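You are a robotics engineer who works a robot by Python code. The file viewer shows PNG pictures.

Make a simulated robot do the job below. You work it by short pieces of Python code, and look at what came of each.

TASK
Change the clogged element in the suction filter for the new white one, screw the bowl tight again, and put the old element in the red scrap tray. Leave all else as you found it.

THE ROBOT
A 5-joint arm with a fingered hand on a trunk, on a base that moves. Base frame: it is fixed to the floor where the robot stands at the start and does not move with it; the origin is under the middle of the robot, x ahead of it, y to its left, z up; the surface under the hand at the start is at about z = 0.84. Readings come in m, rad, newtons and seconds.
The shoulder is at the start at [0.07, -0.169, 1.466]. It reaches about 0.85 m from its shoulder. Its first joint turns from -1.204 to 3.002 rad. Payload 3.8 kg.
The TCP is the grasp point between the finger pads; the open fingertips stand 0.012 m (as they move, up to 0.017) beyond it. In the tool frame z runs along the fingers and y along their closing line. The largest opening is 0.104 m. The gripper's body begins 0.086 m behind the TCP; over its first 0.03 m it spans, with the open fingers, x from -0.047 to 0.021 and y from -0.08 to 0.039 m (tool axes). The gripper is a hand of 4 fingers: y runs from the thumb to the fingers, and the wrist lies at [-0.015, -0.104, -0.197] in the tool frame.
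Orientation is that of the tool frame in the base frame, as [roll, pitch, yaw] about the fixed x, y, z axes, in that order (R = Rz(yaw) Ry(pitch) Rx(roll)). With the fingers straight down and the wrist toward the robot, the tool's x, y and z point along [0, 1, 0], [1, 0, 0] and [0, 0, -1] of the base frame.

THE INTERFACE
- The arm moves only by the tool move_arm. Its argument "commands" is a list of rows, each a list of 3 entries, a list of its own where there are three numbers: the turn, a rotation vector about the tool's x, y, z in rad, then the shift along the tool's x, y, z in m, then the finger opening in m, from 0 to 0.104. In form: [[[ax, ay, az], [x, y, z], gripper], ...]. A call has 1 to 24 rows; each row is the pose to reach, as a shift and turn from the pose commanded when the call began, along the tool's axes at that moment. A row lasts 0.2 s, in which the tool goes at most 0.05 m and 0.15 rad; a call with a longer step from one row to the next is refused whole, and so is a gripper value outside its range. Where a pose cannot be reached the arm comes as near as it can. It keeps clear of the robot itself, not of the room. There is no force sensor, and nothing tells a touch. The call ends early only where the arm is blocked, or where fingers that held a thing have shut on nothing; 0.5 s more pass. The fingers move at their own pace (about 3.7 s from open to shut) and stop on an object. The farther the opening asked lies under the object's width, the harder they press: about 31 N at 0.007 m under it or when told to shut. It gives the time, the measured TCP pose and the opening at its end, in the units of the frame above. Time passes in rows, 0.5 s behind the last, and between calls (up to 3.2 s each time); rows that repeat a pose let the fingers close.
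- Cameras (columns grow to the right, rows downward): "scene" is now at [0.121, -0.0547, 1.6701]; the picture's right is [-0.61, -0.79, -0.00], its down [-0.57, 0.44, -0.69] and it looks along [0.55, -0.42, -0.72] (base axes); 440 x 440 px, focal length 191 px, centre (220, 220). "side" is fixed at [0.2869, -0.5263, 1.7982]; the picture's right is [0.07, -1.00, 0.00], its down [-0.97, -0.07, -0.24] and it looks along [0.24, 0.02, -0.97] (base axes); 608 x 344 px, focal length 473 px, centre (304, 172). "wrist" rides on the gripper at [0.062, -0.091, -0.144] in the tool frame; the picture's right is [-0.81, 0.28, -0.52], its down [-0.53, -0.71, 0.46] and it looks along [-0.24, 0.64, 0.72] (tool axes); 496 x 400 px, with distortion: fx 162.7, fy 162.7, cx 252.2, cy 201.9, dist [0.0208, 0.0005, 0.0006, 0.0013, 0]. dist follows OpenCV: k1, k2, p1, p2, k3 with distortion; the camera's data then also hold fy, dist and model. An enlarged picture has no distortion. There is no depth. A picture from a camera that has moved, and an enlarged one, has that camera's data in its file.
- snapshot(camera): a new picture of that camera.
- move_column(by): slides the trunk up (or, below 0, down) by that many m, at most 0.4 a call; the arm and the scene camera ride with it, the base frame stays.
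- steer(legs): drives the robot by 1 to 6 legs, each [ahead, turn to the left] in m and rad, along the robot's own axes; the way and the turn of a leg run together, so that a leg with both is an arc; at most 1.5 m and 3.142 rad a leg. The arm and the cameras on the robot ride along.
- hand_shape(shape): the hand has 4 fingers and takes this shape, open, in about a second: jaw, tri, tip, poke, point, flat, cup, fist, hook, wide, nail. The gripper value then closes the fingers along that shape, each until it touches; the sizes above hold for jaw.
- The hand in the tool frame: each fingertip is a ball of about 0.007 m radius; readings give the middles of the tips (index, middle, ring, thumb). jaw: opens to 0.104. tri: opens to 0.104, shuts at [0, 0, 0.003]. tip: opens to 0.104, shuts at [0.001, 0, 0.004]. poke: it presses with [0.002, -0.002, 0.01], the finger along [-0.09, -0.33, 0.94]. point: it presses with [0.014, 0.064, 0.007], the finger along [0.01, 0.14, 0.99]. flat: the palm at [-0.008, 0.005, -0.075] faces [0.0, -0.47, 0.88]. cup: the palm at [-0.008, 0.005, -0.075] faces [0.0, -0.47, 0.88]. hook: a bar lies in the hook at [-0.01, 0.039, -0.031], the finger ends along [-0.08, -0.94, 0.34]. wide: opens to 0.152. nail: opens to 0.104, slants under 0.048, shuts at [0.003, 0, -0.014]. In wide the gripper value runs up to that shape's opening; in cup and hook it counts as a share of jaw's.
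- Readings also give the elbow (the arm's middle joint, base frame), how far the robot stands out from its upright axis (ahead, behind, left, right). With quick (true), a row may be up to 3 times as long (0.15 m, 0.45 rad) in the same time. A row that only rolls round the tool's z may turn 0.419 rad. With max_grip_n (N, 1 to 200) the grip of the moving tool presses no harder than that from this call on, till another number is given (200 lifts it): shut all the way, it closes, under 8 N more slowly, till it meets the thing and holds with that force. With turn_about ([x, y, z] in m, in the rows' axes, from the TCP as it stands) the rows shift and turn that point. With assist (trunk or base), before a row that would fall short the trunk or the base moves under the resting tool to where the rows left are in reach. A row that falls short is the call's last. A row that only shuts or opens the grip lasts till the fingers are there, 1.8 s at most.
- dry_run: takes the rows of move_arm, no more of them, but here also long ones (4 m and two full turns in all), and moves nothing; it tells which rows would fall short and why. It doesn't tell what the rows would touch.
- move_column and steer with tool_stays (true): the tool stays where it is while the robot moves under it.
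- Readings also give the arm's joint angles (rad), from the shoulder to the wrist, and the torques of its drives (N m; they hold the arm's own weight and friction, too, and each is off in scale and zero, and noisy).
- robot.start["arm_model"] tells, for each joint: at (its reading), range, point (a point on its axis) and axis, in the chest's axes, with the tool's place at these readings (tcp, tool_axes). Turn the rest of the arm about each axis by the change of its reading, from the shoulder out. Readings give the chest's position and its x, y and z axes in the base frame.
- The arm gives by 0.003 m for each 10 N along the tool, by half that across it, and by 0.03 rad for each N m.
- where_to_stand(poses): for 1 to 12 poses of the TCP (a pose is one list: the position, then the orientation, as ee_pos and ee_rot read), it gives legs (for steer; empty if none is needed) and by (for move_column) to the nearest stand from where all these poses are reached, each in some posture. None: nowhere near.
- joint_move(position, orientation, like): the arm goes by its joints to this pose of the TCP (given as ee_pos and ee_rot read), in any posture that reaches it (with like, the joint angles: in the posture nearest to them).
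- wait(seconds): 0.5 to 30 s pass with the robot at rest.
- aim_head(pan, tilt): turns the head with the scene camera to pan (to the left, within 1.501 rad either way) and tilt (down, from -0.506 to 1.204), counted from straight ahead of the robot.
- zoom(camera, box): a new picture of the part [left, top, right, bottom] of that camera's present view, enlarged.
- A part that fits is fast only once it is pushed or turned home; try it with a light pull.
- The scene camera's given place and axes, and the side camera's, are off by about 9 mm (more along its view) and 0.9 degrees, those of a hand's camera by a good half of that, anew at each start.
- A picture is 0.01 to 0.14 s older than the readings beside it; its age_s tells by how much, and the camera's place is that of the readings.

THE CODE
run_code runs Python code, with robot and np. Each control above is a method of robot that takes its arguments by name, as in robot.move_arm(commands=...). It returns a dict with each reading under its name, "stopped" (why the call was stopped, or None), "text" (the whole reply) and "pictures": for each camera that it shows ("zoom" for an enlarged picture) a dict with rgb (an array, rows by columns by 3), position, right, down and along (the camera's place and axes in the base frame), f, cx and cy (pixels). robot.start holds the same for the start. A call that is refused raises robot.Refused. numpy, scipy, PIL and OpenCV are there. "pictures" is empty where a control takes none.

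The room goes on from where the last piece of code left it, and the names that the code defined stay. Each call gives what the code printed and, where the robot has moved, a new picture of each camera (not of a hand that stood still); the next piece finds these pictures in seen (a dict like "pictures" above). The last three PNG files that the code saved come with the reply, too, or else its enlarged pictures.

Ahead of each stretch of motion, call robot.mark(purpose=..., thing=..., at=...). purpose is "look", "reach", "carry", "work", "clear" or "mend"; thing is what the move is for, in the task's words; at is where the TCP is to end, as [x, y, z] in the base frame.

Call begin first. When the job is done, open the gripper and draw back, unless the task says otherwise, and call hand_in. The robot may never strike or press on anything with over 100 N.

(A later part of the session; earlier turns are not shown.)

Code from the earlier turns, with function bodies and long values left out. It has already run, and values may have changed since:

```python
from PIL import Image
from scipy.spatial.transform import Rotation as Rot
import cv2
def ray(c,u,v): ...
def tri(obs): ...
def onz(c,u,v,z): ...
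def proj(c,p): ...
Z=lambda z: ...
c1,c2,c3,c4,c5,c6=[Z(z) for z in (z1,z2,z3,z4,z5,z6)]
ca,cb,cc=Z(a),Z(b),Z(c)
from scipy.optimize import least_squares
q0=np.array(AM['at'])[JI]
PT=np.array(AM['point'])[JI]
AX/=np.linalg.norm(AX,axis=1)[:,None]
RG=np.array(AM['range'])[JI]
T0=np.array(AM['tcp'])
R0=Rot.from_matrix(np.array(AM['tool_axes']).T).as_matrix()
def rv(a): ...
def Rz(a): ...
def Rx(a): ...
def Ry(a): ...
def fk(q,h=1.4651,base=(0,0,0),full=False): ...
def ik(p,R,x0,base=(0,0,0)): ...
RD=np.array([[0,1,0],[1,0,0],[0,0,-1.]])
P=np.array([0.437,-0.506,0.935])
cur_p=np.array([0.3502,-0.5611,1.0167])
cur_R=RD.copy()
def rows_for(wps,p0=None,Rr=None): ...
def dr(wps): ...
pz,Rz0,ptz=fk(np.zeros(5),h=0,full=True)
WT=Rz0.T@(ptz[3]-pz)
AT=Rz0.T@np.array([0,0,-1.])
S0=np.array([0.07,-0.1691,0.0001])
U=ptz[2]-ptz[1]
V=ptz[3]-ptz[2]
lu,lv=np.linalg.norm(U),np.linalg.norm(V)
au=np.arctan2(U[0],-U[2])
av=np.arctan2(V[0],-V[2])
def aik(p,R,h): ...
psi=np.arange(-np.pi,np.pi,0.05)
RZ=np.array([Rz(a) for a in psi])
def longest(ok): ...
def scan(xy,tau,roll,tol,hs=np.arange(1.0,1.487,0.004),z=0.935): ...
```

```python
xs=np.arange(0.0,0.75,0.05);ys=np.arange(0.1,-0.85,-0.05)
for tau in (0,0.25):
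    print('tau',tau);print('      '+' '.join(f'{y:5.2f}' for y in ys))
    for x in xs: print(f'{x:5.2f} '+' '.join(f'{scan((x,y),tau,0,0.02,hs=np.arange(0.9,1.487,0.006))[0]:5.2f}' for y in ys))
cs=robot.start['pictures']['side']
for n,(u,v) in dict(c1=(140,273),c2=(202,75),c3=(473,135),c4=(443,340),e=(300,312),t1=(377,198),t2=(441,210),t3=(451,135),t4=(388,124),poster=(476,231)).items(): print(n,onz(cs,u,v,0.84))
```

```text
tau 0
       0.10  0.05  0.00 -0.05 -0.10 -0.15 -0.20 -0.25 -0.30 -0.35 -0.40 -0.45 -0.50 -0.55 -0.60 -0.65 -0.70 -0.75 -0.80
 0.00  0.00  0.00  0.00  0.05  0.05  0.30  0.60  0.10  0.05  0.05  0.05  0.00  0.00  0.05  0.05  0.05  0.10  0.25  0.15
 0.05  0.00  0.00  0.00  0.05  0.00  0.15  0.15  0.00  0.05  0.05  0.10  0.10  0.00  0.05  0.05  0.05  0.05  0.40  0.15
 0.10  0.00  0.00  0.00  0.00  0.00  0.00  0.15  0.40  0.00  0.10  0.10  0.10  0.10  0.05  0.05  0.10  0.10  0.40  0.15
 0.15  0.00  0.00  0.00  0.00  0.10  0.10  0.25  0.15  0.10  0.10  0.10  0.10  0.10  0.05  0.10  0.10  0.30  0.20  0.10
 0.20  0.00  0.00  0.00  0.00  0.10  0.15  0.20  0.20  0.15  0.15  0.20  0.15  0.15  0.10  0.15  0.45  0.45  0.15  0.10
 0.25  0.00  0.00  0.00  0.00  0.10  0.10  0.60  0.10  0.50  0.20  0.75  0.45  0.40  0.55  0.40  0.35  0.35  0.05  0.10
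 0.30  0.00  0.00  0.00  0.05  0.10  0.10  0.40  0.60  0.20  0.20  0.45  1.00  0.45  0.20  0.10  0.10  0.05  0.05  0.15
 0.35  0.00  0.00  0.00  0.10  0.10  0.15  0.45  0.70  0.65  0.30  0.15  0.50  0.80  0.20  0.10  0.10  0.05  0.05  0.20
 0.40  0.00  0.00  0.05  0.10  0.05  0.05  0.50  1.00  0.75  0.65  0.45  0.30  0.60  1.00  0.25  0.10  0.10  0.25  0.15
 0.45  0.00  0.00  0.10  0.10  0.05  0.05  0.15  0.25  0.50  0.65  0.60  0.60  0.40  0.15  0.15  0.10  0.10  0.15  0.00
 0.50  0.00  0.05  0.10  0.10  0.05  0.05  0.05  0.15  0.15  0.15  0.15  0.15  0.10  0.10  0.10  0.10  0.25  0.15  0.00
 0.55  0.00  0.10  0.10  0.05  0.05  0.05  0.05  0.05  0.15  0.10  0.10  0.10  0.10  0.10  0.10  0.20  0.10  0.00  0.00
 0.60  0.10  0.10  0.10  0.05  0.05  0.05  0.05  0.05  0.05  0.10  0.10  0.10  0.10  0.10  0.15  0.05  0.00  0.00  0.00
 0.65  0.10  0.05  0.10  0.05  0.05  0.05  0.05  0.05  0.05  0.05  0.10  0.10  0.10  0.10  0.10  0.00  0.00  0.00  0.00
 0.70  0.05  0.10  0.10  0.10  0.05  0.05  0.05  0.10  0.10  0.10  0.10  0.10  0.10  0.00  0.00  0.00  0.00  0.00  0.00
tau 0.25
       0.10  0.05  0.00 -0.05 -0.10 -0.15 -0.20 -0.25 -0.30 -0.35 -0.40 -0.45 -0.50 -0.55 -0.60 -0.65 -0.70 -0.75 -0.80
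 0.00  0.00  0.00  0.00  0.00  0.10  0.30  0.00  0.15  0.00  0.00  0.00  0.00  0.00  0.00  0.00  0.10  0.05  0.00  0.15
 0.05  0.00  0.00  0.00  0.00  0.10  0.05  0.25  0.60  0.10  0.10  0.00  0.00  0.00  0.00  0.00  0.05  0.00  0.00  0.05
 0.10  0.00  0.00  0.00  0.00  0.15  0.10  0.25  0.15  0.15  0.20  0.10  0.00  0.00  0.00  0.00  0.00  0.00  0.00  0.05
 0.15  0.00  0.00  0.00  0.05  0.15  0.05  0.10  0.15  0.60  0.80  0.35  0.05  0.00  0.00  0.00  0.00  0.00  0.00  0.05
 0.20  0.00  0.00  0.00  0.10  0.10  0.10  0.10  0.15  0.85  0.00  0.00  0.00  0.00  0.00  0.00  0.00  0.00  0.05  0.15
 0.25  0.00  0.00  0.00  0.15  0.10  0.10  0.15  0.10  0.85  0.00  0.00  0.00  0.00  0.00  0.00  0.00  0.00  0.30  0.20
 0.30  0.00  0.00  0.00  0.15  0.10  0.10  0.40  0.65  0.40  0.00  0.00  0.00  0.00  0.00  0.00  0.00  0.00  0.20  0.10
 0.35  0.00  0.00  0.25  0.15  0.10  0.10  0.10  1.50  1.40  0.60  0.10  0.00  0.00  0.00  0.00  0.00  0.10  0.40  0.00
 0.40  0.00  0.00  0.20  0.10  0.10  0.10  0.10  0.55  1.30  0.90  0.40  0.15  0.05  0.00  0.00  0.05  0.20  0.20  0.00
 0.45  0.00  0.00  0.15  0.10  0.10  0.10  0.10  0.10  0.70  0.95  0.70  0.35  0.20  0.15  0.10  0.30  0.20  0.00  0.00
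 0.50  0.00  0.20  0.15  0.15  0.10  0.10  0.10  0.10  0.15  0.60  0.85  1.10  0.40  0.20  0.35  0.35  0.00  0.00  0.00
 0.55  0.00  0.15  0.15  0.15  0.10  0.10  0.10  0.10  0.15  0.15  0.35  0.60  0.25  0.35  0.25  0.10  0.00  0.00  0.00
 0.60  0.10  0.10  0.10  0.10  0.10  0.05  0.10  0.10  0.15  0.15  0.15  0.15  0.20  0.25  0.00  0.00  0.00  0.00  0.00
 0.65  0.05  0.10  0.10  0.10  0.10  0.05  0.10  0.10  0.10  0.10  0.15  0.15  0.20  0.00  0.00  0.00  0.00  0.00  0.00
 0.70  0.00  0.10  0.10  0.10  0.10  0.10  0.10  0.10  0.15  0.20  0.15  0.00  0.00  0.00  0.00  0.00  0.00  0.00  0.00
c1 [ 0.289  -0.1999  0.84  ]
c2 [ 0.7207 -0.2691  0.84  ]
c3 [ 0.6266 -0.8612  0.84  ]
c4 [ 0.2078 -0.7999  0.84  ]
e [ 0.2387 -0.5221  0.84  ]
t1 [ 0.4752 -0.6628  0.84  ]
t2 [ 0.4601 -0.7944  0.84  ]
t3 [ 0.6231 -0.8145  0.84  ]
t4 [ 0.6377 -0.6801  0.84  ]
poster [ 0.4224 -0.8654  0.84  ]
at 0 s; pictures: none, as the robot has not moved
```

```python
import time
KS=[np.array([[0,-k[2],k[1]],[k[2],0,-k[0]],[-k[1],k[0],0]]) for k in AX]
def bfk(q):
    N=len(q);R=np.tile(np.eye(3),(N,1,1));t=np.zeros((N,3));ps=[];ax=[]
    for i in range(5):
        ps.append(R@PT[i]+t);ax.append(R@AX[i]);d=(q[:,i]-q0[i])[:,None,None]
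        Ri=np.eye(3)+np.sin(d)*KS[i]+(1-np.cos(d))*(KS[i]@KS[i])
        t=t+np.einsum('nij,nj->ni',R,PT[i]-Ri@PT[i]);R=R@Ri
    p=R@T0+t
    J=np.stack([np.concatenate([np.cross(a,p-c),a],-1) for a,c in zip(ax,ps)],-1)
    return p,R@R0,J
def bRz(a): return Rot.from_rotvec(np.outer(a,[0,0,1])).as_matrix()
def rerr(Rt,R): return Rot.from_matrix(Rt@R.transpose(0,2,1)).as_rotvec()
def search(tau,N=6000,seed=0,tx=0.015,ty=0.04,rollmax=0.0,ring=None):
    rg=np.random.default_rng(seed)
    xy=np.c_[rg.uniform(.25,.65,N),rg.uniform(-.7,-.1,N)]
    if ring: xy=xy/np.linalg.norm(xy,axis=1)[:,None]*ring
    ps=rg.uniform(-3.1,3.1,N);ro=rg.uniform(-1,1,N)*rollmax
    G=Ry(tau)@Rot.from_rotvec(np.outer(ro,[1,0,0])).as_matrix()@RD
    Rt=bRz(ps)@G;q=np.c_[rg.uniform(-1,1,N),rg.uniform(0,2,N),rg.uniform(.5,2,N),rg.uniform(-1.5,.5,N),rg.uniform(-1,2,N)]
    for it in range(30):
        p,R,J=bfk(q);e=np.c_[xy-p[:,:2],.3*rerr(Rt,R)];A=J[:,[0,1,3,4,5]]*np.array([1,1,.3,.3,.3])[:,None]
        dq=np.linalg.solve(A.transpose(0,2,1)@A+1e-5*np.eye(5),(A.transpose(0,2,1)@e[...,None]))[...,0]
        q=np.clip(q+dq/np.maximum(1,np.abs(dq).max(1)/.4)[:,None],RG[:,0],RG[:,1])
    p,R,J=bfk(q);h=0.935-p[:,2];ok=(np.abs(e).max(1)<1e-4)&(h<1.48)&(h>0.95)
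    q,p,ps,h,G,ro=q[ok],p[ok],ps[ok],h[ok],G[ok],ro[ok];L=[]
    for sg in (-1,1):
        qq=q.copy();alive=np.ones(len(q),bool);ln=np.zeros(len(q))
        for k in range(1,70):
            id_=np.where(alive)[0]
            if not len(id_):break
            Y=bRz(ps[id_]+sg*.05*k);Rt=Y@G[id_];w=np.array([1/ty,1/tx,300]);x=qq[id_]
            for it in range(3):
                a,R,J=bfk(x);er=np.einsum('nji,nj->ni',Y,rerr(Rt,R))*w
                e=np.c_[(p[id_]-a)*1e4,er];A=np.concatenate([J[:,:3]*1e4,(Y.transpose(0,2,1)@J[:,3:])*w[:,None]],1)
                x=x+np.linalg.solve(A.transpose(0,2,1)@A+1e-3*np.eye(5),(A.transpose(0,2,1)@e[...,None]))[...,0]
            good=(np.linalg.norm(e,axis=1)<1)&((x>RG[:,0]+.03)&(x<RG[:,1]-.03)).all(1)
            qq[id_]=x;alive[id_]=good;ln[id_[good]]=.05*k
        L.append(ln)
    return np.c_[L[0]+L[1],p[:,:2],h,ro,ps-L[0],ps+L[1],q]
np.set_printoptions(precision=3,suppress=True,linewidth=200)
t=time.time()
for tau in (0,0.15,0.3):
    o=search(tau,N=15000);o=o[np.argsort(-o[:,0])];print('tau',tau,len(o),time.time()-t);print(o[:8])
    m=(o[:,5]>-1.5);print('natural');print(o[m][:5])
    m=np.abs(np.hypot(o[:,1],o[:,2])-.669)<.02;print('ring');print(o[m][:5])
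```

```text
tau 0 1853 1.3871312141418457
[[ 2.2    0.289 -0.431  1.435  0.    -2.084  0.116 -0.928  1.26   1.84  -0.259  1.247]
 [ 2.1    0.286 -0.438  1.438  0.    -1.996  0.104 -0.491  0.741  1.986 -1.469  1.717]
 [ 2.05   0.282 -0.435  1.443  0.    -2.052 -0.002 -0.903  1.189  1.845 -0.34   1.269]
 [ 1.85   0.275 -0.449  1.452  0.    -1.873 -0.023 -0.553  0.775  1.944 -1.338  1.713]
 [ 1.75   0.272 -0.451  1.465 -0.    -1.953 -0.203 -0.346  0.633  1.817 -1.676  1.962]
 [ 1.6    0.272 -0.46   1.466 -0.    -1.832 -0.232 -0.816  1.035  1.803 -0.529  1.367]
 [ 1.35   0.289 -0.424  1.433 -0.    -1.271  0.079 -0.911  1.225  1.891 -0.365  1.282]
 [ 1.35   0.29  -0.438  1.444 -0.    -2.084 -0.734 -0.245  0.597  1.833 -1.847  2.006]]
natural
[[ 1.35   0.289 -0.424  1.433 -0.    -1.271  0.079 -0.911  1.225  1.891 -0.365  1.282]
 [ 1.25   0.286 -0.422  1.435  0.    -1.177  0.073 -0.919  1.226  1.879 -0.325  1.248]
 [ 1.05   0.289 -0.35   1.402  0.    -0.6    0.45  -0.993  1.391  2.051 -0.269  1.104]
 [ 1.05   0.291 -0.415  1.425 -0.    -1.21  -0.16  -0.601  0.818  2.082 -1.284  1.557]
 [ 1.05   0.286 -0.415  1.434  0.    -1.001  0.049 -0.832  1.07   1.997 -0.697  1.381]]
ring
[[ 1.15   0.38  -0.548  1.472  0.    -2.832 -1.682  0.534  0.573  0.614 -1.671  2.253]
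 [ 1.15   0.373 -0.551  1.479 -0.    -2.847 -1.697  0.088  0.638  1.218 -1.454  1.74 ]
 [ 1.     0.404 -0.554  1.419  0.    -2.925 -1.925  0.269  0.65   1.191 -1.707  1.817]
 [ 0.9    0.399 -0.54   1.428  0.    -2.742 -1.842  0.198  0.642  1.277 -1.687  1.793]
 [ 0.8    0.379 -0.527  1.455  0.    -2.464 -1.664  0.073  0.634  1.358 -1.592  1.764]]
tau 0.15 1429 2.722625732421875
[[ 1.35   0.357 -0.303  1.334 -0.     0.385  1.735 -1.012  2.077  2.08  -0.094  1.345]
 [ 1.2    0.452 -0.494  1.479 -0.    -2.87  -1.67   0.759  0.478  0.329 -1.516  2.363]
 [ 1.2    0.491 -0.51   1.359  0.    -3.139 -1.939  0.79   0.544  0.694 -1.897  2.27 ]
 [ 1.05   0.313 -0.218  1.29   0.     0.945  1.995 -0.952  2.279  2.343 -0.137  1.184]
 [ 1.     0.342 -0.269  1.32  -0.     0.706  1.706 -1.013  2.216  2.115  0.058  1.095]
 [ 0.95   0.356 -0.248  1.293  0.     0.068  1.018 -1.004  2.339  2.413 -0.731  2.194]
 [ 0.95   0.485 -0.489  1.384 -0.    -2.727 -1.777  0.441  0.551  1.209 -1.762  1.658]
 [ 0.95   0.486 -0.527  1.358  0.    -3.049 -2.099  0.843  0.567  0.58  -1.849  2.291]]
natural
[[ 1.35   0.357 -0.303  1.334 -0.     0.385  1.735 -1.012  2.077  2.08  -0.094  1.345]
 [ 1.05   0.313 -0.218  1.29   0.     0.945  1.995 -0.952  2.279  2.343 -0.137  1.184]
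 [ 1.     0.342 -0.269  1.32  -0.     0.706  1.706 -1.013  2.216  2.115  0.058  1.095]
 [ 0.95   0.356 -0.248  1.293  0.     0.068  1.018 -1.004  2.339  2.413 -0.731  2.194]
 [ 0.95   0.341 -0.334  1.359 -0.     0.389  1.339 -1.068  2.003  1.97   0.037  1.166]]
ring
[[ 1.2    0.452 -0.494  1.479 -0.    -2.87  -1.67   0.759  0.478  0.329 -1.516  2.363]
 [ 0.95   0.485 -0.489  1.384 -0.    -2.727 -1.777  0.441  0.551  1.209 -1.762  1.658]
 [ 0.95   0.458 -0.513  1.457  0.    -2.83  -1.88   0.69   0.512  0.519 -1.595  2.223]
 [ 0.8    0.471 -0.493  1.42  -0.    -2.621 -1.821  0.419  0.537  1.115 -1.694  1.759]
 [ 0.75   0.49  -0.438  1.206  0.     1.127  1.877 -1.092  2.41   1.06   1.27   0.703]]
tau 0.3 609 4.000598907470703
[[ 1.2    0.561 -0.477  1.33  -0.    -3.059 -1.859  0.807  0.501  0.837 -1.781  1.771]
 [ 1.1    0.563 -0.435  1.352 -0.    -2.728 -1.628  0.678  0.449  1.026 -1.743  1.537]
 [ 1.05   0.462 -0.343  1.451  0.    -2.375 -1.325  0.196  0.35   1.505 -1.674  1.461]
 [ 1.05   0.295 -0.292  1.462 -0.    -2.221 -1.171 -0.35   0.368  2.046 -1.65   1.507]
 [ 1.05   0.516 -0.4    1.471 -0.    -2.509 -1.459  0.557  0.354  0.859 -1.622  2.089]
 [ 1.05   0.556 -0.474  1.359 -0.    -2.976 -1.926  0.885  0.473  0.598 -1.726  2.121]
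 [ 1.     0.513 -0.376  1.434 -0.    -2.431 -1.431  0.497  0.342  1.107 -1.805  2.086]
 [ 1.     0.505 -0.359  1.4    0.    -2.427 -1.427  0.367  0.37   1.429 -1.792  1.493]]
natural
[[ 0.9    0.293 -0.223  1.306 -0.     0.53   1.43  -1.041  2.439  2.393 -0.305  1.296]
 [ 0.85   0.319 -0.266  1.339  0.     0.44   1.29  -1.122  2.309  2.3   -0.533  1.901]
 [ 0.85   0.339 -0.274  1.336  0.     0.517  1.367 -1.091  2.374  2.129 -0.082  1.237]
 [ 0.8    0.434 -0.323  1.305 -0.     0.849  1.649 -1.03   2.425  1.817  0.203  1.505]
 [ 0.8    0.522 -0.616  0.993 -0.    -0.981 -0.181  1.582  0.803  0.563 -1.796 -0.024]]
ring
[[ 1.05   0.516 -0.4    1.471 -0.    -2.509 -1.459  0.557  0.354  0.859 -1.622  2.089]
 [ 1.     0.524 -0.39   1.432 -0.    -2.496 -1.496  0.553  0.355  1.009 -1.764  2.077]
 [ 1.     0.524 -0.445  1.465  0.    -2.81  -1.81   0.913  0.404  0.178 -1.381  2.353]
 [ 0.85   0.518 -0.413  1.465 -0.    -2.427 -1.577  0.553  0.379  0.873 -1.591  1.95 ]
 [ 0.85   0.532 -0.39   1.378 -0.    -2.439 -1.589  0.568  0.382  1.169 -1.906  1.955]]
at 0 s; pictures: none, as the robot has not moved
```

```python
for tau in (0.05,0,-0.05,-0.1,-0.15,-0.2):
    o=search(tau,N=60000,rollmax=0.12);o=o[np.argsort(-o[:,0])];print('tau',tau,len(o));print(o[:6])
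    o=search(tau,N=20000,rollmax=0.12,ring=.669);o=o[np.argsort(-o[:,0])];print('ring');print(o[:4])
```

```text
tau 0.05 6854
[[ 2.2    0.267 -0.405  1.433  0.034 -1.968  0.232 -0.909  1.132  2.033 -0.688  1.493]
 [ 1.95   0.259 -0.405  1.447  0.029 -2.041 -0.091 -0.826  0.963  2.035 -0.861  1.492]
 [ 1.9    0.259 -0.412  1.445 -0.115 -1.646  0.254 -0.942  1.159  1.948 -0.444  1.044]
 [ 1.9    0.266 -0.417  1.442  0.078 -1.937 -0.037 -0.966  1.232  1.882 -0.327  1.392]
 [ 1.85   0.258 -0.415  1.445 -0.061 -1.592  0.258 -0.977  1.224  1.903 -0.32   1.098]
 [ 1.8    0.26  -0.416  1.448  0.05  -1.902 -0.102 -0.579  0.723  2.035 -1.435  1.834]]
ring
[[ 1.35   0.414 -0.525  1.434 -0.119 -2.914 -1.564  0.227  0.618  1.257 -1.62   1.486]
 [ 1.25   0.408 -0.531  1.45  -0.086 -2.896 -1.646  0.24   0.608  1.181 -1.601  1.613]
 [ 1.25   0.408 -0.53   1.453 -0.082 -2.861 -1.611  0.488  0.566  0.804 -1.723  2.001]
 [ 1.2    0.398 -0.538  1.463 -0.118 -2.767 -1.567  0.235  0.61   1.128 -1.554  1.571]]
tau 0 7274
[[ 2.     0.28  -0.438  1.448  0.001 -2.034 -0.034 -0.683  0.888  1.975 -1.046  1.55 ]
 [ 1.9    0.28  -0.445  1.447 -0.031 -1.844  0.056 -0.387  0.673  1.906 -1.637  1.808]
 [ 1.9    0.282 -0.443  1.446 -0.013 -1.909 -0.009 -0.887  1.168  1.84  -0.383  1.286]
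 [ 1.8    0.271 -0.451  1.461  0.012 -1.928 -0.128 -0.389  0.658  1.855 -1.629  1.939]
 [ 1.7    0.284 -0.44   1.44   0.036 -2.019 -0.319 -0.515  0.754  1.985 -1.435  1.778]
 [ 1.65   0.281 -0.454  1.458  0.04  -1.994 -0.344 -0.349  0.648  1.834 -1.656  1.982]]
ring
[[ 1.4    0.398 -0.537  1.42  -0.113 -2.982 -1.582  0.508  0.6    0.85  -1.866  2.01 ]
 [ 1.3    0.393 -0.542  1.436 -0.099 -2.918 -1.618  0.753  0.593  0.359 -1.72   2.241]
 [ 1.3    0.393 -0.542  1.437 -0.075 -2.935 -1.635  0.475  0.594  0.84  -1.802  2.05 ]
 [ 1.3    0.394 -0.541  1.422 -0.12  -2.934 -1.634  0.454  0.61   0.922 -1.849  1.937]]
tau -0.05 7618
[[ 2.     0.304 -0.481  1.446 -0.101 -2.019 -0.019 -0.779  1.106  1.78  -0.489  1.241]
 [ 1.95   0.3   -0.49   1.45   0.089 -2.195 -0.245 -0.47   0.796  1.829 -1.327  1.861]
 [ 1.95   0.304 -0.486  1.445  0.052 -2.165 -0.215 -0.358  0.733  1.808 -1.523  1.873]
 [ 1.9    0.303 -0.491  1.449  0.074 -2.191 -0.291 -0.254  0.679  1.725 -1.673  2.022]
 [ 1.85   0.293 -0.49   1.453 -0.072 -1.853 -0.003 -0.37   0.738  1.785 -1.487  1.683]
 [ 1.85   0.3   -0.487  1.456 -0.075 -2.025 -0.175 -0.541  0.849  1.825 -1.104  1.475]]
ring
[[ 1.3    0.377 -0.553  1.419 -0.1   -2.963 -1.663  0.736  0.623  0.406 -1.806  2.252]
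 [ 1.3    0.378 -0.552  1.418 -0.088 -2.988 -1.688  0.129  0.689  1.351 -1.692  1.643]
 [ 1.3    0.378 -0.552  1.411 -0.106 -2.97  -1.67   0.79   0.63   0.331 -1.804  2.28 ]
 [ 1.3    0.376 -0.553  1.429 -0.009 -3.055 -1.755  0.446  0.616  0.873 -1.856  2.177]]
tau -0.1 7902
[[ 2.15   0.319 -0.531  1.442  0.087 -2.456 -0.306 -0.306  0.776  1.685 -1.452  1.898]
 [ 1.95   0.304 -0.541  1.459 -0.074 -2.074 -0.124 -0.168  0.713  1.523 -1.593  1.789]
 [ 1.95   0.312 -0.535  1.457  0.002 -2.29  -0.34  -0.702  1.071  1.581 -0.381  1.415]
 [ 1.95   0.318 -0.55   1.454  0.117 -2.495 -0.545 -0.269  0.766  1.587 -1.418  1.954]
 [ 1.85   0.309 -0.545  1.465  0.048 -2.354 -0.504 -0.49   0.876  1.638 -1.006  1.709]
 [ 1.85   0.317 -0.539  1.457  0.004 -2.333 -0.483  0.013  0.652  1.358 -1.766  2.04 ]]
ring
[[ 1.45   0.321 -0.587  1.48   0.106 -2.837 -1.387 -0.219  0.765  1.387 -1.223  1.871]
 [ 1.3    0.313 -0.591  1.479 -0.074 -2.723 -1.423  0.121  0.678  1.059 -1.573  1.878]
 [ 1.3    0.317 -0.589  1.48   0.018 -2.827 -1.527  0.17   0.661  1.004 -1.614  2.066]
 [ 1.3    0.331 -0.581  1.463  0.112 -2.938 -1.638 -0.117  0.737  1.383 -1.423  1.95 ]]
tau -0.15 8147
[[ 2.3    0.302 -0.604  1.465 -0.059 -2.619 -0.319 -0.126  0.767  1.322 -1.419  1.765]
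 [ 2.25   0.31  -0.601  1.457 -0.063 -2.564 -0.314 -0.644  1.08   1.347 -0.163  1.313]
 [ 2.1    0.316 -0.582  1.45   0.04  -2.964 -0.864 -0.548  0.987  1.571 -0.818  1.707]
 [ 2.1    0.309 -0.589  1.448 -0.107 -2.823 -0.723  0.216  0.69   1.014 -1.771  1.949]
 [ 2.1    0.297 -0.613  1.474  0.041 -2.661 -0.561 -0.601  1.02   1.262 -0.157  1.443]
 [ 2.05   0.304 -0.605  1.469 -0.041 -2.476 -0.426 -0.231  0.803  1.385 -1.26   1.715]]
ring
[[ 2.45   0.313 -0.591  1.454 -0.027 -2.79  -0.34  -0.663  1.096  1.361 -0.124  1.338]
 [ 2.45   0.314 -0.591  1.455 -0.046 -2.741 -0.291 -0.655  1.087  1.369 -0.152  1.316]
 [ 2.4    0.312 -0.592  1.457 -0.037 -2.753 -0.353 -0.653  1.082  1.36  -0.145  1.325]
 [ 2.35   0.31  -0.593  1.463  0.017 -2.773 -0.423 -0.327  0.84   1.482 -1.174  1.755]]
tau -0.2 8262
[[ 1.85   0.302 -0.586  1.429  0.021 -3.067 -1.217 -0.279  0.842  1.576 -1.482  1.888]
 [ 1.75   0.307 -0.592  1.425  0.109 -3.021 -1.271 -0.269  0.845  1.566 -1.489  2.003]
 [ 1.75   0.301 -0.596  1.431 -0.013 -2.891 -1.141 -0.143  0.797  1.447 -1.597  1.885]
 [ 1.7    0.294 -0.598  1.437  0.023 -2.983 -1.283  0.043  0.733  1.235 -1.762  2.067]
 [ 1.65   0.294 -0.598  1.438 -0.082 -2.842 -1.192 -0.373  0.893  1.569 -1.296  1.724]
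 [ 1.65   0.298 -0.6    1.438 -0.019 -2.841 -1.191 -0.439  0.931  1.584 -1.184  1.79 ]]
ring
[[ 1.8    0.303 -0.596  1.426  0.073 -3.002 -1.202 -0.11   0.785  1.433 -1.655  2.023]
 [ 1.8    0.303 -0.596  1.426  0.081 -3.034 -1.234  0.426  0.686  0.733 -1.893  2.371]
 [ 1.8    0.301 -0.598  1.424  0.114 -3.088 -1.288 -0.01   0.755  1.336 -1.765  2.147]
 [ 1.8    0.301 -0.598  1.429 -0.037 -2.875 -1.075  0.334  0.699  0.863 -1.871  2.144]]
at 0 s; pictures: none, as the robot has not moved
```

```python
def zoomsave(cam,box,name,k=2):
    z=Z(robot.zoom(camera=cam,box=[int(round(b)) for b in box]));im=Image.fromarray(z['rgb']);im=im.resize((im.width*k,im.height*k),Image.LANCZOS);im.save(name+'.png')
    c=dict(z);c['rgb']=np.array(im);c['f']=z['f']*k;c['cx']=z['cx']*k;c['cy']=z['cy']*k;return c
d1=zoomsave('scene',[160,240,330,410],'d1')
d2=zoomsave('side',[0,170,310,344],'d2')
d3=zoomsave('wrist',[0,80,330,400],'d3')
```

```text
at 0 s; pictures: d1.png, d2.png, d3.png
```

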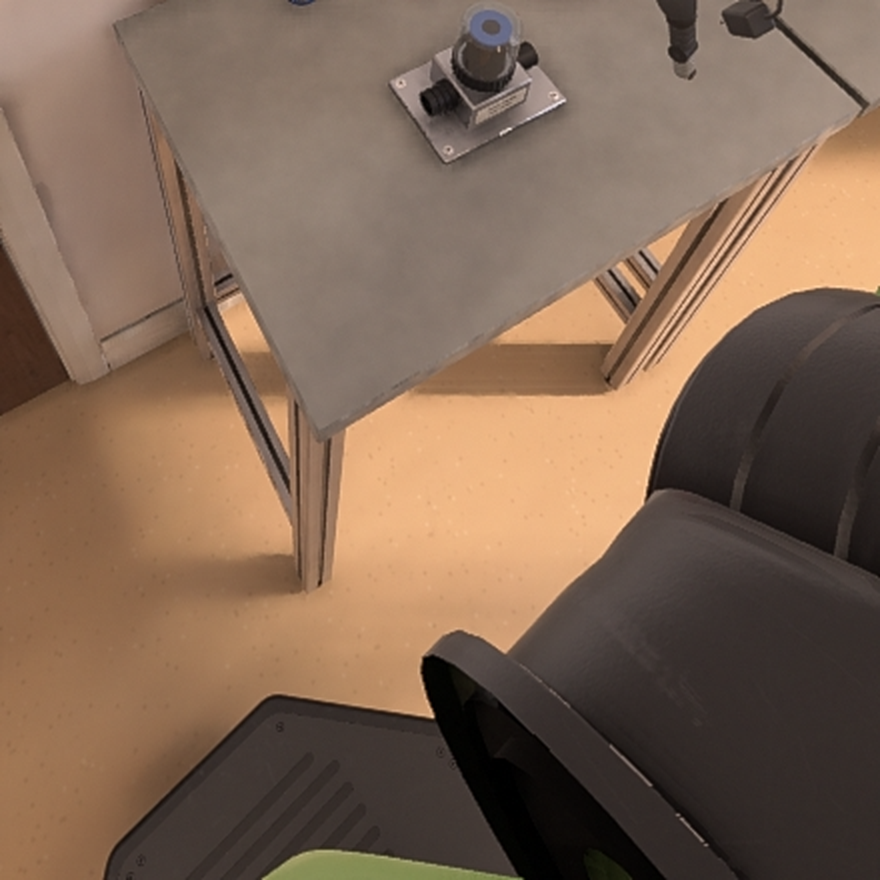

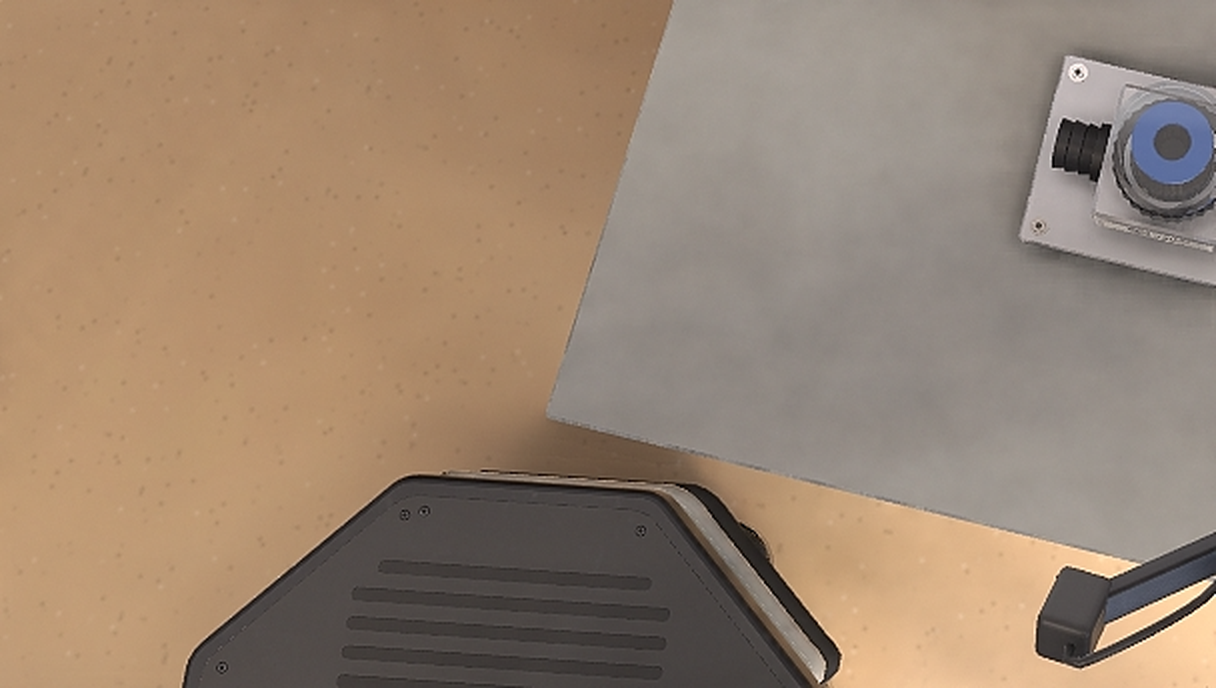

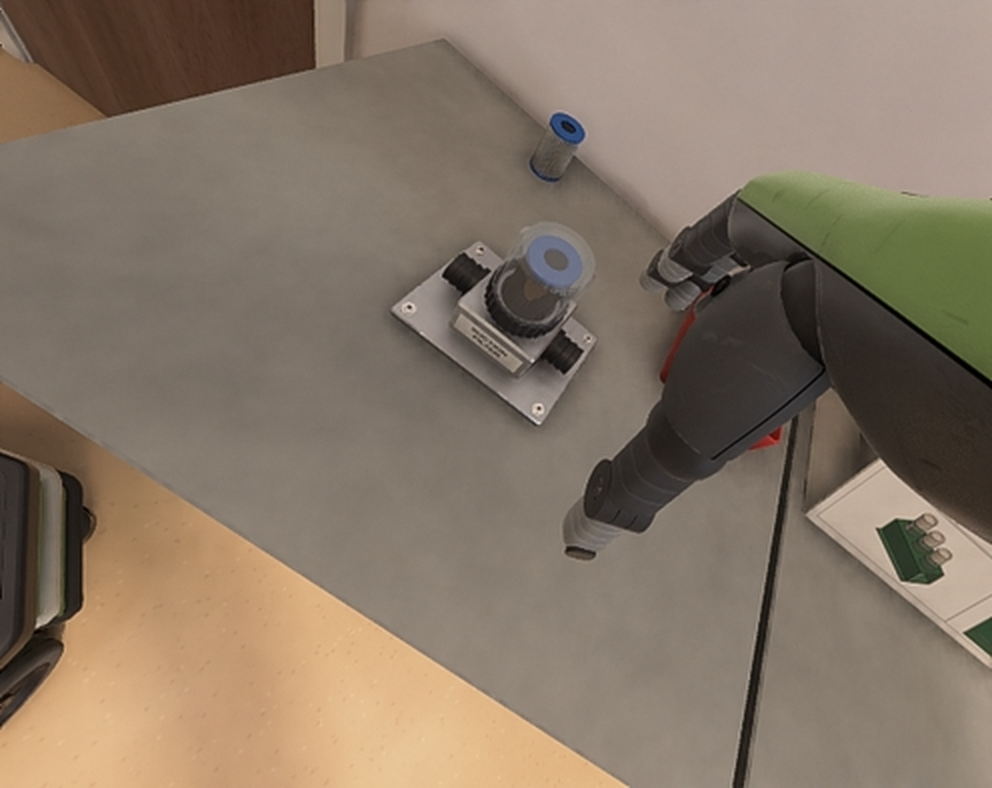

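```python
def k2(c,k=2):
    c=dict(c);c['f']*=k;c['cx']*=k;c['cy']*=k;return c
ca2,cb2,cc2=k2(ca),k2(cb),k2(cc)
OBS=[]
def add(name,c,**pts):
    for k,(u,v) in pts.items(): OBS.append((name,{a:b for a,b in c.items() if a!='rgb'},k,u,v))
add('side',ca2,A=(304,84),B=(1012,247),C=(183,556),old=(596,301))
add('wrist',cb2,A=(263,203),B=(762,614),old=(612,248))
add('wrist',c2,C=(110,190),D=(312.5,348))
add('scene',cc2,A=(237,463),C=(350,622),D=(600,492),old=(451,332))
add('side',c4,new=(294,136));add('wrist',c5,new=(265,150));add('scene',c3,new=(77.5,93.5))
add('scene',d1,FL=(318,432),BL=(114,23));add('side',d2,FL=(547,412));add('wrist',d3,BL=(442,39));add('side',cs,BL=(202,75))
CAL={k:np.zeros(6) for k in('side','scene','wrist')}
def cor(name,c,x=None):
    x=CAL[name] if x is None else x
    M=np.array([c['right'],c['down'],c['along']]).T;u,_,vt=np.linalg.svd(M);M=u@vt
    o=dict(c);o['position']=np.array(c['position'])+M@x[:3];M=M@rv(x[3:]);o['right'],o['down'],o['along']=M.T;return o
tips=np.array(robot.start['fingertips'])@RD.T+cur_p
print(proj(cc2,tips),proj(d1,tips),proj(d3,tips),proj(ca2,tips))
KN=[]
def ba(verbose=True):
    global PTS
    names=sorted({o[2] for o in OBS});cn=list(CAL)
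    x0=np.r_[np.zeros(18),np.concatenate([tri([(o[1],o[3],o[4]) for o in OBS if o[2]==n])[0] for n in names])]
    sg=np.r_[[.005,.005,.008,.009,.009,.009]*2,[.003,.003,.0045,.005,.005,.005]]
    def res(x):
        C={n:x[6*i:6*i+6] for i,n in enumerate(cn)};Pn={n:x[18+3*i:21+3*i] for i,n in enumerate(names)};r=[];cache={}
        for nm,c,k,u,v in OBS:
            s={'wrist':.002,'side':.0005,'scene':.0008}[nm]*(3 if k in('FL','BL') else 1)
            r+=list((proj(cor(nm,c,C[nm]),Pn[k])-[u,v])/c['f']/s)
        for nm,c,p,u,v,s in KN: r+=list((proj(cor(nm,c,C[nm]),p)-[u,v])/c['f']*np.linalg.norm(p-c['position'])/s)
        r+=list(x[:18]/sg)
        r+=[(Pn[k][2]-Pn['A'][2])/.0003 for k in 'BCD']+[(Pn['FL'][2]-Pn['BL'][2])/.001,(Pn['FL'][2]-.84)/.004]
        return np.array(r)
    s=least_squares(res,x0);cov=np.sqrt(np.diag(np.linalg.inv(s.jac.T@s.jac)))
    for i,n in enumerate(cn): CAL[n]=s.x[6*i:6*i+6]
    PTS={n:s.x[18+3*i:21+3*i] for i,n in enumerate(names)}
    if verbose:
        print('chi2',2*s.cost,len(s.fun)-len(x0));print(CAL)
        for i,n in enumerate(names): print(n,PTS[n],cov[18+3*i:21+3*i])
        print([(o[0],o[2],np.round(s.fun[2*i:2*i+2],1).tolist()) for i,o in enumerate(OBS) if np.abs(s.fun[2*i:2*i+2]).max()>1.5])
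np.set_printoptions(precision=4)
ba()
e1=zoomsave('scene',[255,200,328,273],'e1');e2=zoomsave('wrist',[200,150,330,320],'e2');e3=zoomsave('side',[365,112,465,222],'e3',3)
print(proj(cor('scene',e1),tips),proj(cor('wrist',e2),tips),proj(cor('side',ca2),tips))
```

```text
[[644.232 227.233]
 [673.851 206.764]
 [705.727 176.488]
 [919.915 435.606]] [[573.085 -17.705]
 [585.628 -26.373]
 [599.127 -39.194]
 [689.831  70.537]] [[649.713 285.029]
 [673.377 302.083]
 [702.663 314.172]
 [581.295 524.445]] [[ 932.733  405.72 ]
 [1051.329  412.798]
 [1175.978  411.734]
 [ 917.711 1273.305]]
chi2 8.232811104525119 23
{'side': array([ 0.0003, -0.0042,  0.0018,  0.0041,  0.0043,  0.0053]), 'scene': array([ 0.0015, -0.0018, -0.0011, -0.0032,  0.0066,  0.0023]), 'wrist': array([-0.0015,  0.0012, -0.0008,  0.0039,  0.0009, -0.0025])}
A [ 0.4889 -0.4557  0.8541] [0.004  0.0032 0.004 ]
B [ 0.4692 -0.5766  0.8541] [0.004  0.0033 0.004 ]
BL [ 0.7305 -0.2742  0.8407] [0.0055 0.004  0.0036]
C [ 0.4077 -0.4423  0.8541] [0.0037 0.0031 0.004 ]
D [ 0.3879 -0.5632  0.8541] [0.0037 0.0033 0.004 ]
FL [ 0.2979 -0.2027  0.8407] [0.0037 0.0038 0.0035]
new [ 0.6438 -0.453   0.9045] [0.0047 0.0033 0.0038]
old [ 0.4378 -0.5095  0.9551] [0.0036 0.003  0.0034]
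[]
[[168.5326 436.5392]
 [197.608  416.3   ]
 [228.8612 386.4382]
 [438.6448 640.6532]] [[479.9361 206.2126]
 [523.3187 237.8138]
 [577.1603 260.2406]
 [355.5313 644.695 ]] [[ 909.7735  459.7559]
 [1028.6754  466.1425]
 [1153.5722  464.5267]
 [ 899.431  1331.8075]]
at 0 s; pictures: e1.png, e2.png, e3.png
```

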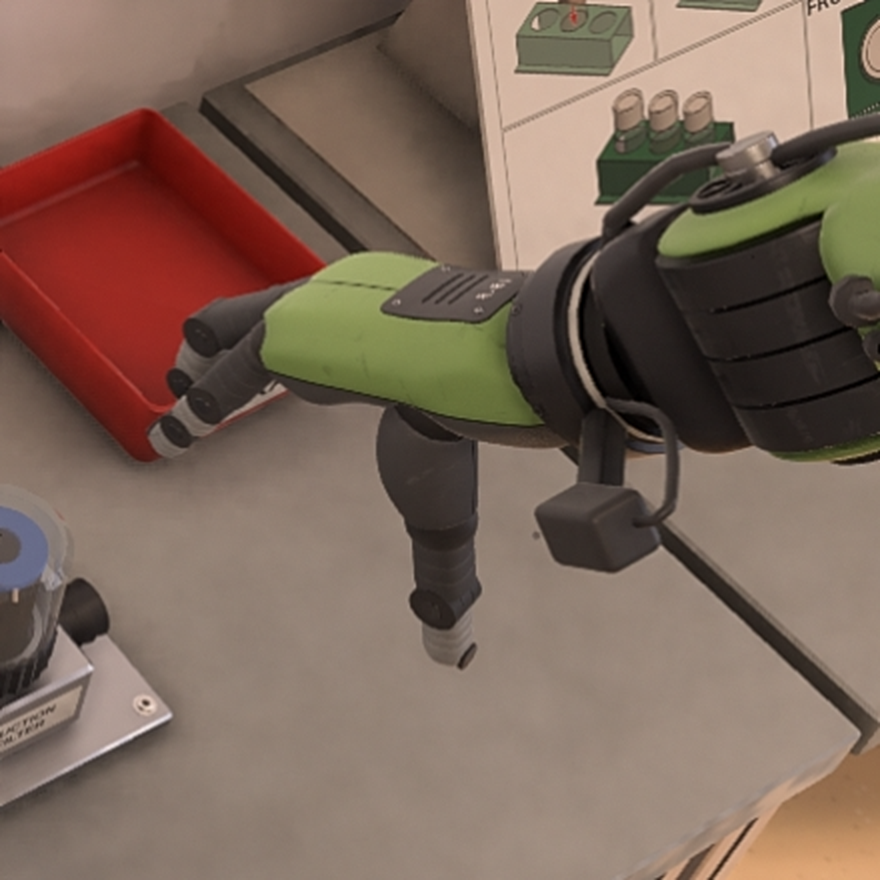

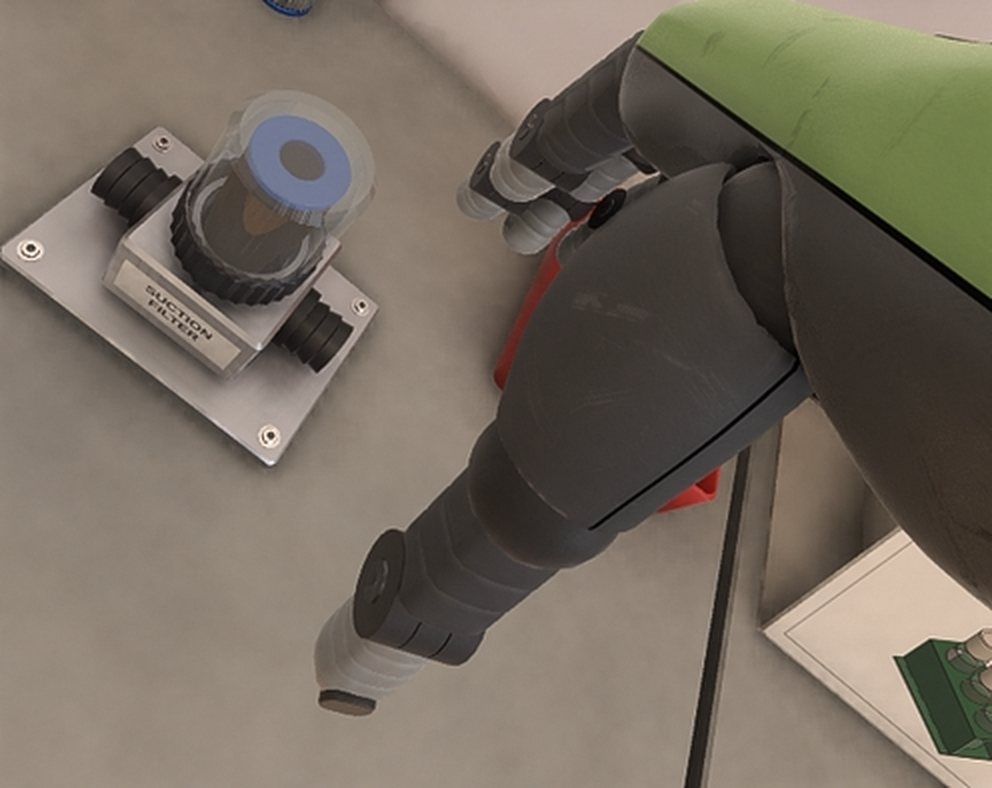

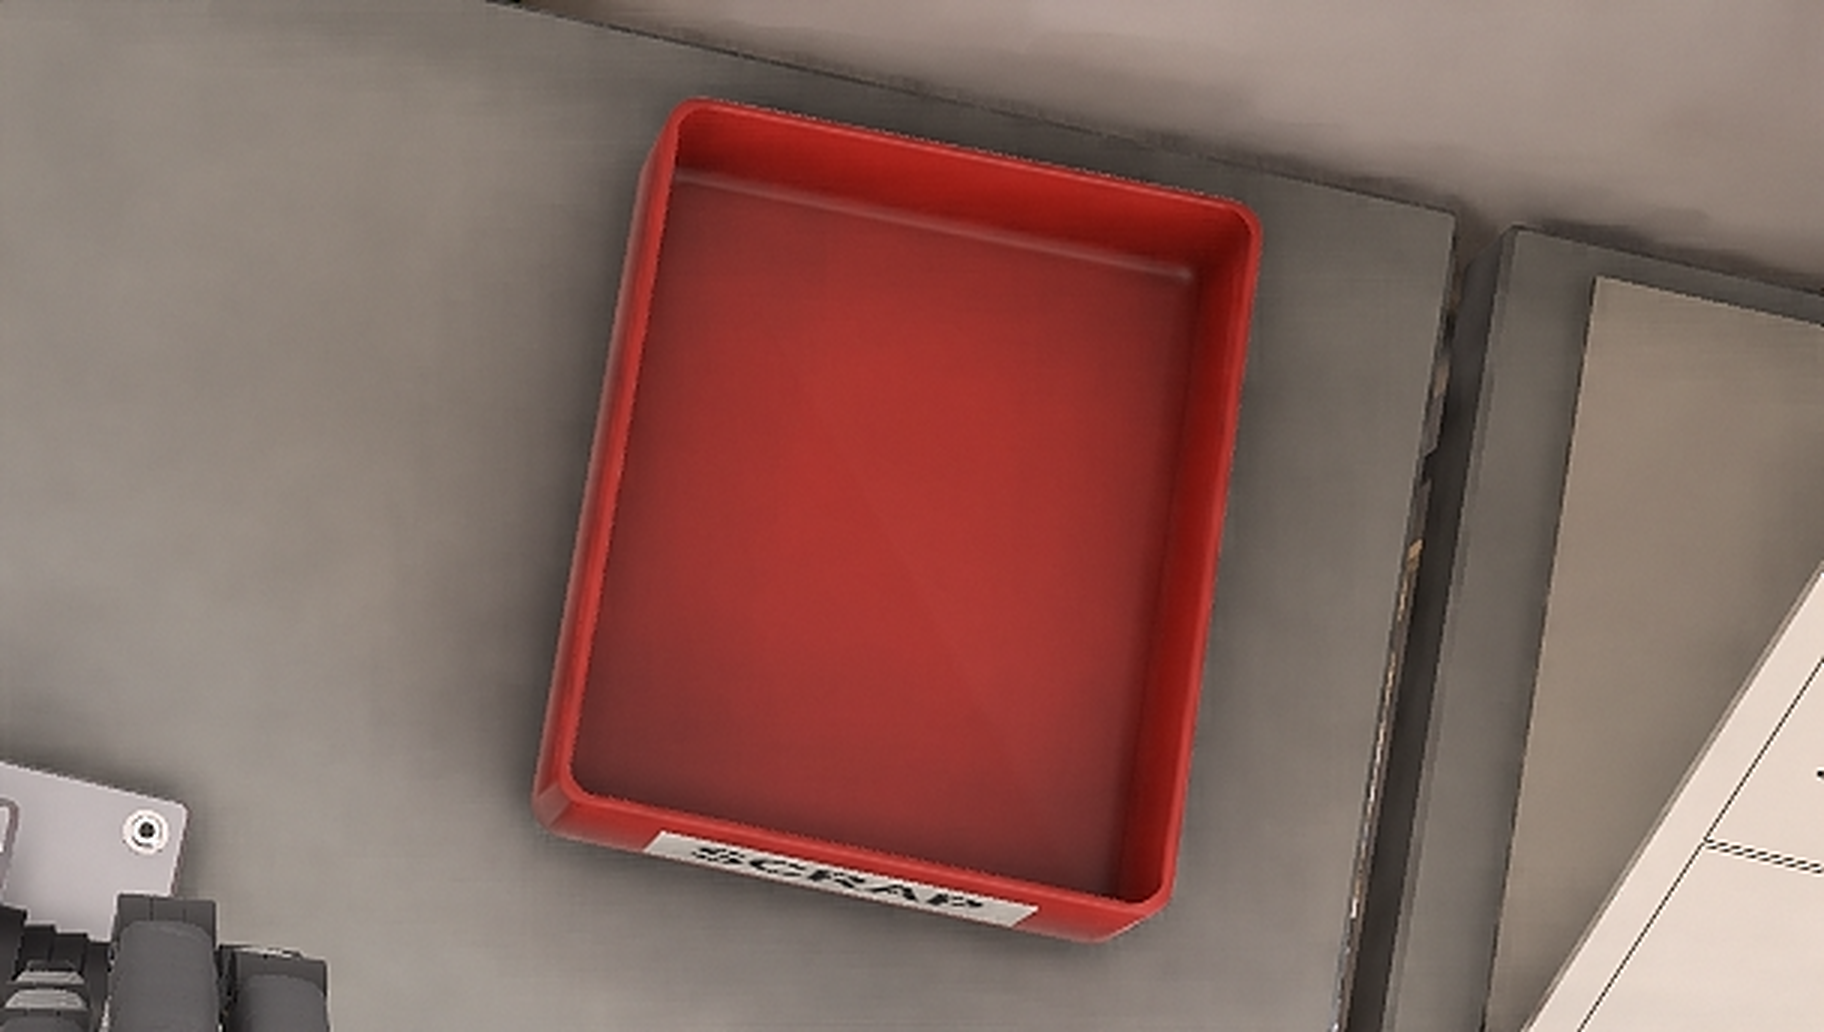

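```python
nr=lambda c:{a:b for a,b in c.items() if a!='rgb'}
KN+=[('wrist',nr(e2),tips[0],479,201,.0015),('wrist',nr(e2),tips[1],526,231,.0015),('wrist',nr(e2),tips[3],348,660,.002),('scene',nr(e1),tips[0],166,440,.002),('scene',nr(e1),tips[3],443,648,.002)]
ba()
def fitcirc(obs,x0,fixxy=False):
    def res(x):
        r=[]
        for c,pts in obs:
            for u,v in pts: r.append(np.linalg.norm(onz(c,u,v,x[2])[:2]-x[:2])-x[3])
        if fixxy: r+=list((x[:2]-x0[:2])*10)
        return np.array(r)
    x0=np.array(x0,float);s=least_squares(res,x0);return s.x,np.abs(s.fun).max()
W=cor('wrist',cb2);Sd=cor('side',ca2);Sc=cor('scene',cc2);FC=PTS['old'][:2]
print('elem top',fitcirc([(Sd,[(470,300),(722,300),(596,174),(596,428)])],[*FC,.955,.02]), 126*np.linalg.norm(PTS['old']-Sd['position'])/Sd['f'])
print('bowl top',fitcirc([(W,[(455,160),(560,74),(700,124),(792,270),(700,382)])],[*FC,.965,.026],True))
print('collar top',fitcirc([(W,[(305,370),(330,470),(410,547),(500,570),(590,558)])],[*FC,.91,.03],True))
print('collar bottom',fitcirc([(W,[(277,422),(309,522),(394,590),(486,617),(548,603)])],[*FC,.895,.03],True))
print('block top',tri([(W,172,440),(Sd,358,513),(Sc,408,521)]),tri([(W,500,711),(Sd,749,600),(Sc,541,456)]))
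def circ(im,c,cen,r,col=(0,255,0),R=np.eye(3)):
    a=np.linspace(0,2*np.pi,60);p=proj(c,np.array(cen)+r*np.c_[np.cos(a),np.sin(a),0*a]@R.T)
    for u,v in p: cv2.circle(im,(int(u),int(v)),1,col,-1)
print('new bottom',fitcirc([(cor('wrist',c5),[(180,232),(195,258),(230,273)]),(cor('side',c4),[(302,252),(262,235),(345,232)])],[*PTS['new'][:2],.84,.019],True))
print('tray top corner',tri([(cor('side',e3),1250,210),(cor('scene',e1),148,109)]))
for u,v in [(563,798),(1163,902),(1252,207),(680,102)]: print(onz(cor('side',e3),u,v,.877))
```

```text
chi2 13.22186004460076 33
{'side': array([ 0.0011, -0.0046,  0.0046,  0.0047,  0.0057,  0.0055]), 'scene': array([ 0.0022, -0.0026,  0.003 , -0.0036,  0.0066,  0.002 ]), 'wrist': array([-0.001 ,  0.002 ,  0.0031,  0.004 ,  0.0017, -0.0022])}
A [ 0.4905 -0.4578  0.8522] [0.0022 0.0014 0.0029]
B [ 0.4708 -0.5786  0.8522] [0.0021 0.0016 0.0029]
BL [ 0.7318 -0.2766  0.8391] [0.0041 0.0026 0.0032]
C [ 0.4095 -0.4444  0.8522] [0.0018 0.0013 0.0029]
D [ 0.3896 -0.5651  0.8522] [0.0017 0.0015 0.0029]
FL [ 0.2997 -0.2051  0.8392] [0.0022 0.0026 0.0031]
new [ 0.6455 -0.4551  0.9022] [0.0031 0.0016 0.0028]
old [ 0.4394 -0.5114  0.9531] [0.0018 0.0012 0.0023]
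[]
elem top (array([ 0.2926, -0.527 ,  1.7948,  0.    ]), np.float64(5.8012599666984e-09)) 0.01887762596399128
bowl top (array([ 0.4394, -0.5114,  0.9592,  0.0249]), np.float64(0.0004157339476205599))
collar top (array([ 0.4394, -0.5114,  0.9057,  0.0285]), np.float64(0.0008708679741596982))
collar bottom (array([ 0.4394, -0.5114,  0.8931,  0.0295]), np.float64(0.00038870380800615917))
block top (array([ 0.414 , -0.4745,  0.8902]), [0.0008, 0.0007, 0.0006]) (array([ 0.4043, -0.5376,  0.8875]), [0.0005, 0.0004, 0.0004])
new bottom (array([ 0.6455, -0.4551,  0.8402,  0.0186]), np.float64(0.0006292011773233568))
tray top corner (array([ 0.6186, -0.8091,  0.8792]), [0.0002, 0.0002])
[ 0.479  -0.6643  0.877 ]
[ 0.4655 -0.7905  0.877 ]
[ 0.6203 -0.8102  0.877 ]
[ 0.6359 -0.6851  0.877 ]
at 0 s; pictures: none, as the robot has not moved
```

```python
FC=np.array([0.4397,-0.5114])
def wik(p,Rt,q,h,base,w=(1/.04,1/.015,300),iters=8,Y=None):
    """exact position; orientation weighted: (about the closing line, about tool x, about the vertical)"""
    B=Rz(base[2]);pl=B.T@(np.asarray(p)-[base[0],base[1],h]);Rl=B.T@Rt
    y=Rl[:,1];Y=Rz(np.arctan2(y[1],y[0]));w=np.array(w,float);q=np.array(q,float)
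    for it in range(iters):
        a,R,J=bfk(q[None]);a,R,J=a[0],R[0],J[0]
        er=Y.T@Rot.from_matrix(Rl@R.T).as_rotvec()
        e=np.r_[(pl-a)*1e5,er*w];A=np.r_[J[:3]*1e5,(Y.T@J[3:])*w[:,None]]
        dq=np.linalg.lstsq(A,e,rcond=None)[0];q=q+dq/max(1,np.abs(dq).max()/.25)
        if np.abs(dq).max()<1e-6:break
    return q,-er,np.linalg.norm(pl-a)
def GR(psi,tau=0,roll=0): return Rz(psi)@Ry(tau)@Rx(roll)@RD
def stroke_err(hd,h,tau,roll,a,b,n=25,z=.935,bxy=(0,0),fc=None):
    fc=FC if fc is None else fc
    q=np.array([-0.655,1.087,1.369,-0.152,1.316]);E=[];Q=[]
    for s in np.linspace(b,a,n):
        q,e,_=wik([*fc,z],GR(s+hd,tau,roll),q,h,(*bxy,hd));E.append(e);Q.append(q)
    return np.array(E),np.array(Q)
for a,b in ((-2.7,-.3),(-2.5,-.3),(-2.4,-.3),(-2.6,-.5),(-2.9,-.2),(-2.0,-.4)):
    f=lambda x:np.r_[(stroke_err(*x,a,b)[0][:,:2]/[.04,.015]).ravel(),x[3]*8]
    s=least_squares(f,[.225,1.455,-.15,-.03],diff_step=1e-4,x_scale=[1,.5,1,1]);E,Q=stroke_err(*s.x,a,b)
    print(a,b,s.x,np.ptp(E,axis=0),Q[0],Q[-1])
    if a==-2.5: best=s.x
hd,h,tau,roll=best
x=np.r_[-0.655,1.087,1.369,-0.152,1.316,h]
for s in np.arange(-.4,1.7,.2):
    x,e1_,e2_=ik([*FC,.935],GR(s+hd,tau,roll),x,(0,0,hd));print(round(s,1),x,round(e1_,4),round(e2_,4))
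```

```text
-2.7 -0.3 [ 0.2506  1.4692 -0.1431 -0.0754] [0.066  0.0277 0.0003] [-0.6267  1.0424  1.2715 -0.0462  1.1617] [ 0.481   0.6724  0.5079 -1.6395  2.1722]
-2.5 -0.3 [ 0.259   1.4766 -0.1318 -0.1346] [0.0422 0.0175 0.0001] [-0.6112  1.0178  1.275  -0.1009  1.1026] [ 0.392   0.6764  0.6181 -1.6156  2.0059]
-2.4 -0.3 [ 0.2612  1.4787 -0.1274 -0.1532] [0.0335 0.0155 0.0001] [-0.6061  1.0105  1.277  -0.1194  1.084 ] [ 0.3371  0.6791  0.6951 -1.6083  1.9365]
-2.6 -0.5 [ 0.2567  1.4797 -0.1369 -0.0475] [0.021  0.0151 0.0001] [-0.5941  1.0009  1.2858 -0.1849  1.2839] [ 0.3912  0.6676  0.6154 -1.6159  2.133 ]
-2.9 -0.2 [ 0.2374  1.4553 -0.1527 -0.0326] [0.1276 0.0474 0.0007] [-0.6541  1.0889  1.2669  0.0595  1.1492] [ 0.5781  0.6724  0.4049 -1.6742  2.341 ]
-2.0 -0.4 [ 0.2597  1.4809 -0.1293 -0.1276] [0.0191 0.0122 0.0001] [-0.5929  0.9983  1.2906 -0.1858  1.1594] [ 0.053   0.7103  1.0837 -1.5146  1.7855]
-0.4 [-0.6194  1.0278  1.3151 -0.193   1.2017  1.474 ] 0.0 0.0
-0.2 [-0.689   1.1086  1.286   0.0086  1.1577  1.4574] 0.0 0.0
0.0 [-0.7453  1.186   1.2395  0.2156  1.1025  1.439 ] 0.0 0.0
0.2 [-0.7945  1.2649  1.1832  0.4235  1.0421  1.4173] 0.0 0.0
0.4 [-0.8391  1.346   1.1195  0.6309  0.9768  1.392 ] 0.0 0.0
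0.6 [-0.881   1.4291  1.0496  0.8368  0.9061  1.3634] 0.0 0.0
0.8 [-0.9225  1.5138  0.9737  1.0402  0.8283  1.332 ] 0.0 0.0
1.0 [-0.9662  1.5996  0.8914  1.2403  0.7413  1.2984] 0.0 0.0
1.2 [-1.016   1.6857  0.8019  1.4356  0.6417  1.2639] 0.0 0.0
1.4 [-1.0773  1.7707  0.7035  1.6232  0.5252  1.2304] 0.0 0.0
1.6 [-1.1519  1.852   0.5892  1.807   0.3903  1.1979] 0.0004 0.0047
at 0 s; pictures: none, as the robot has not moved
```

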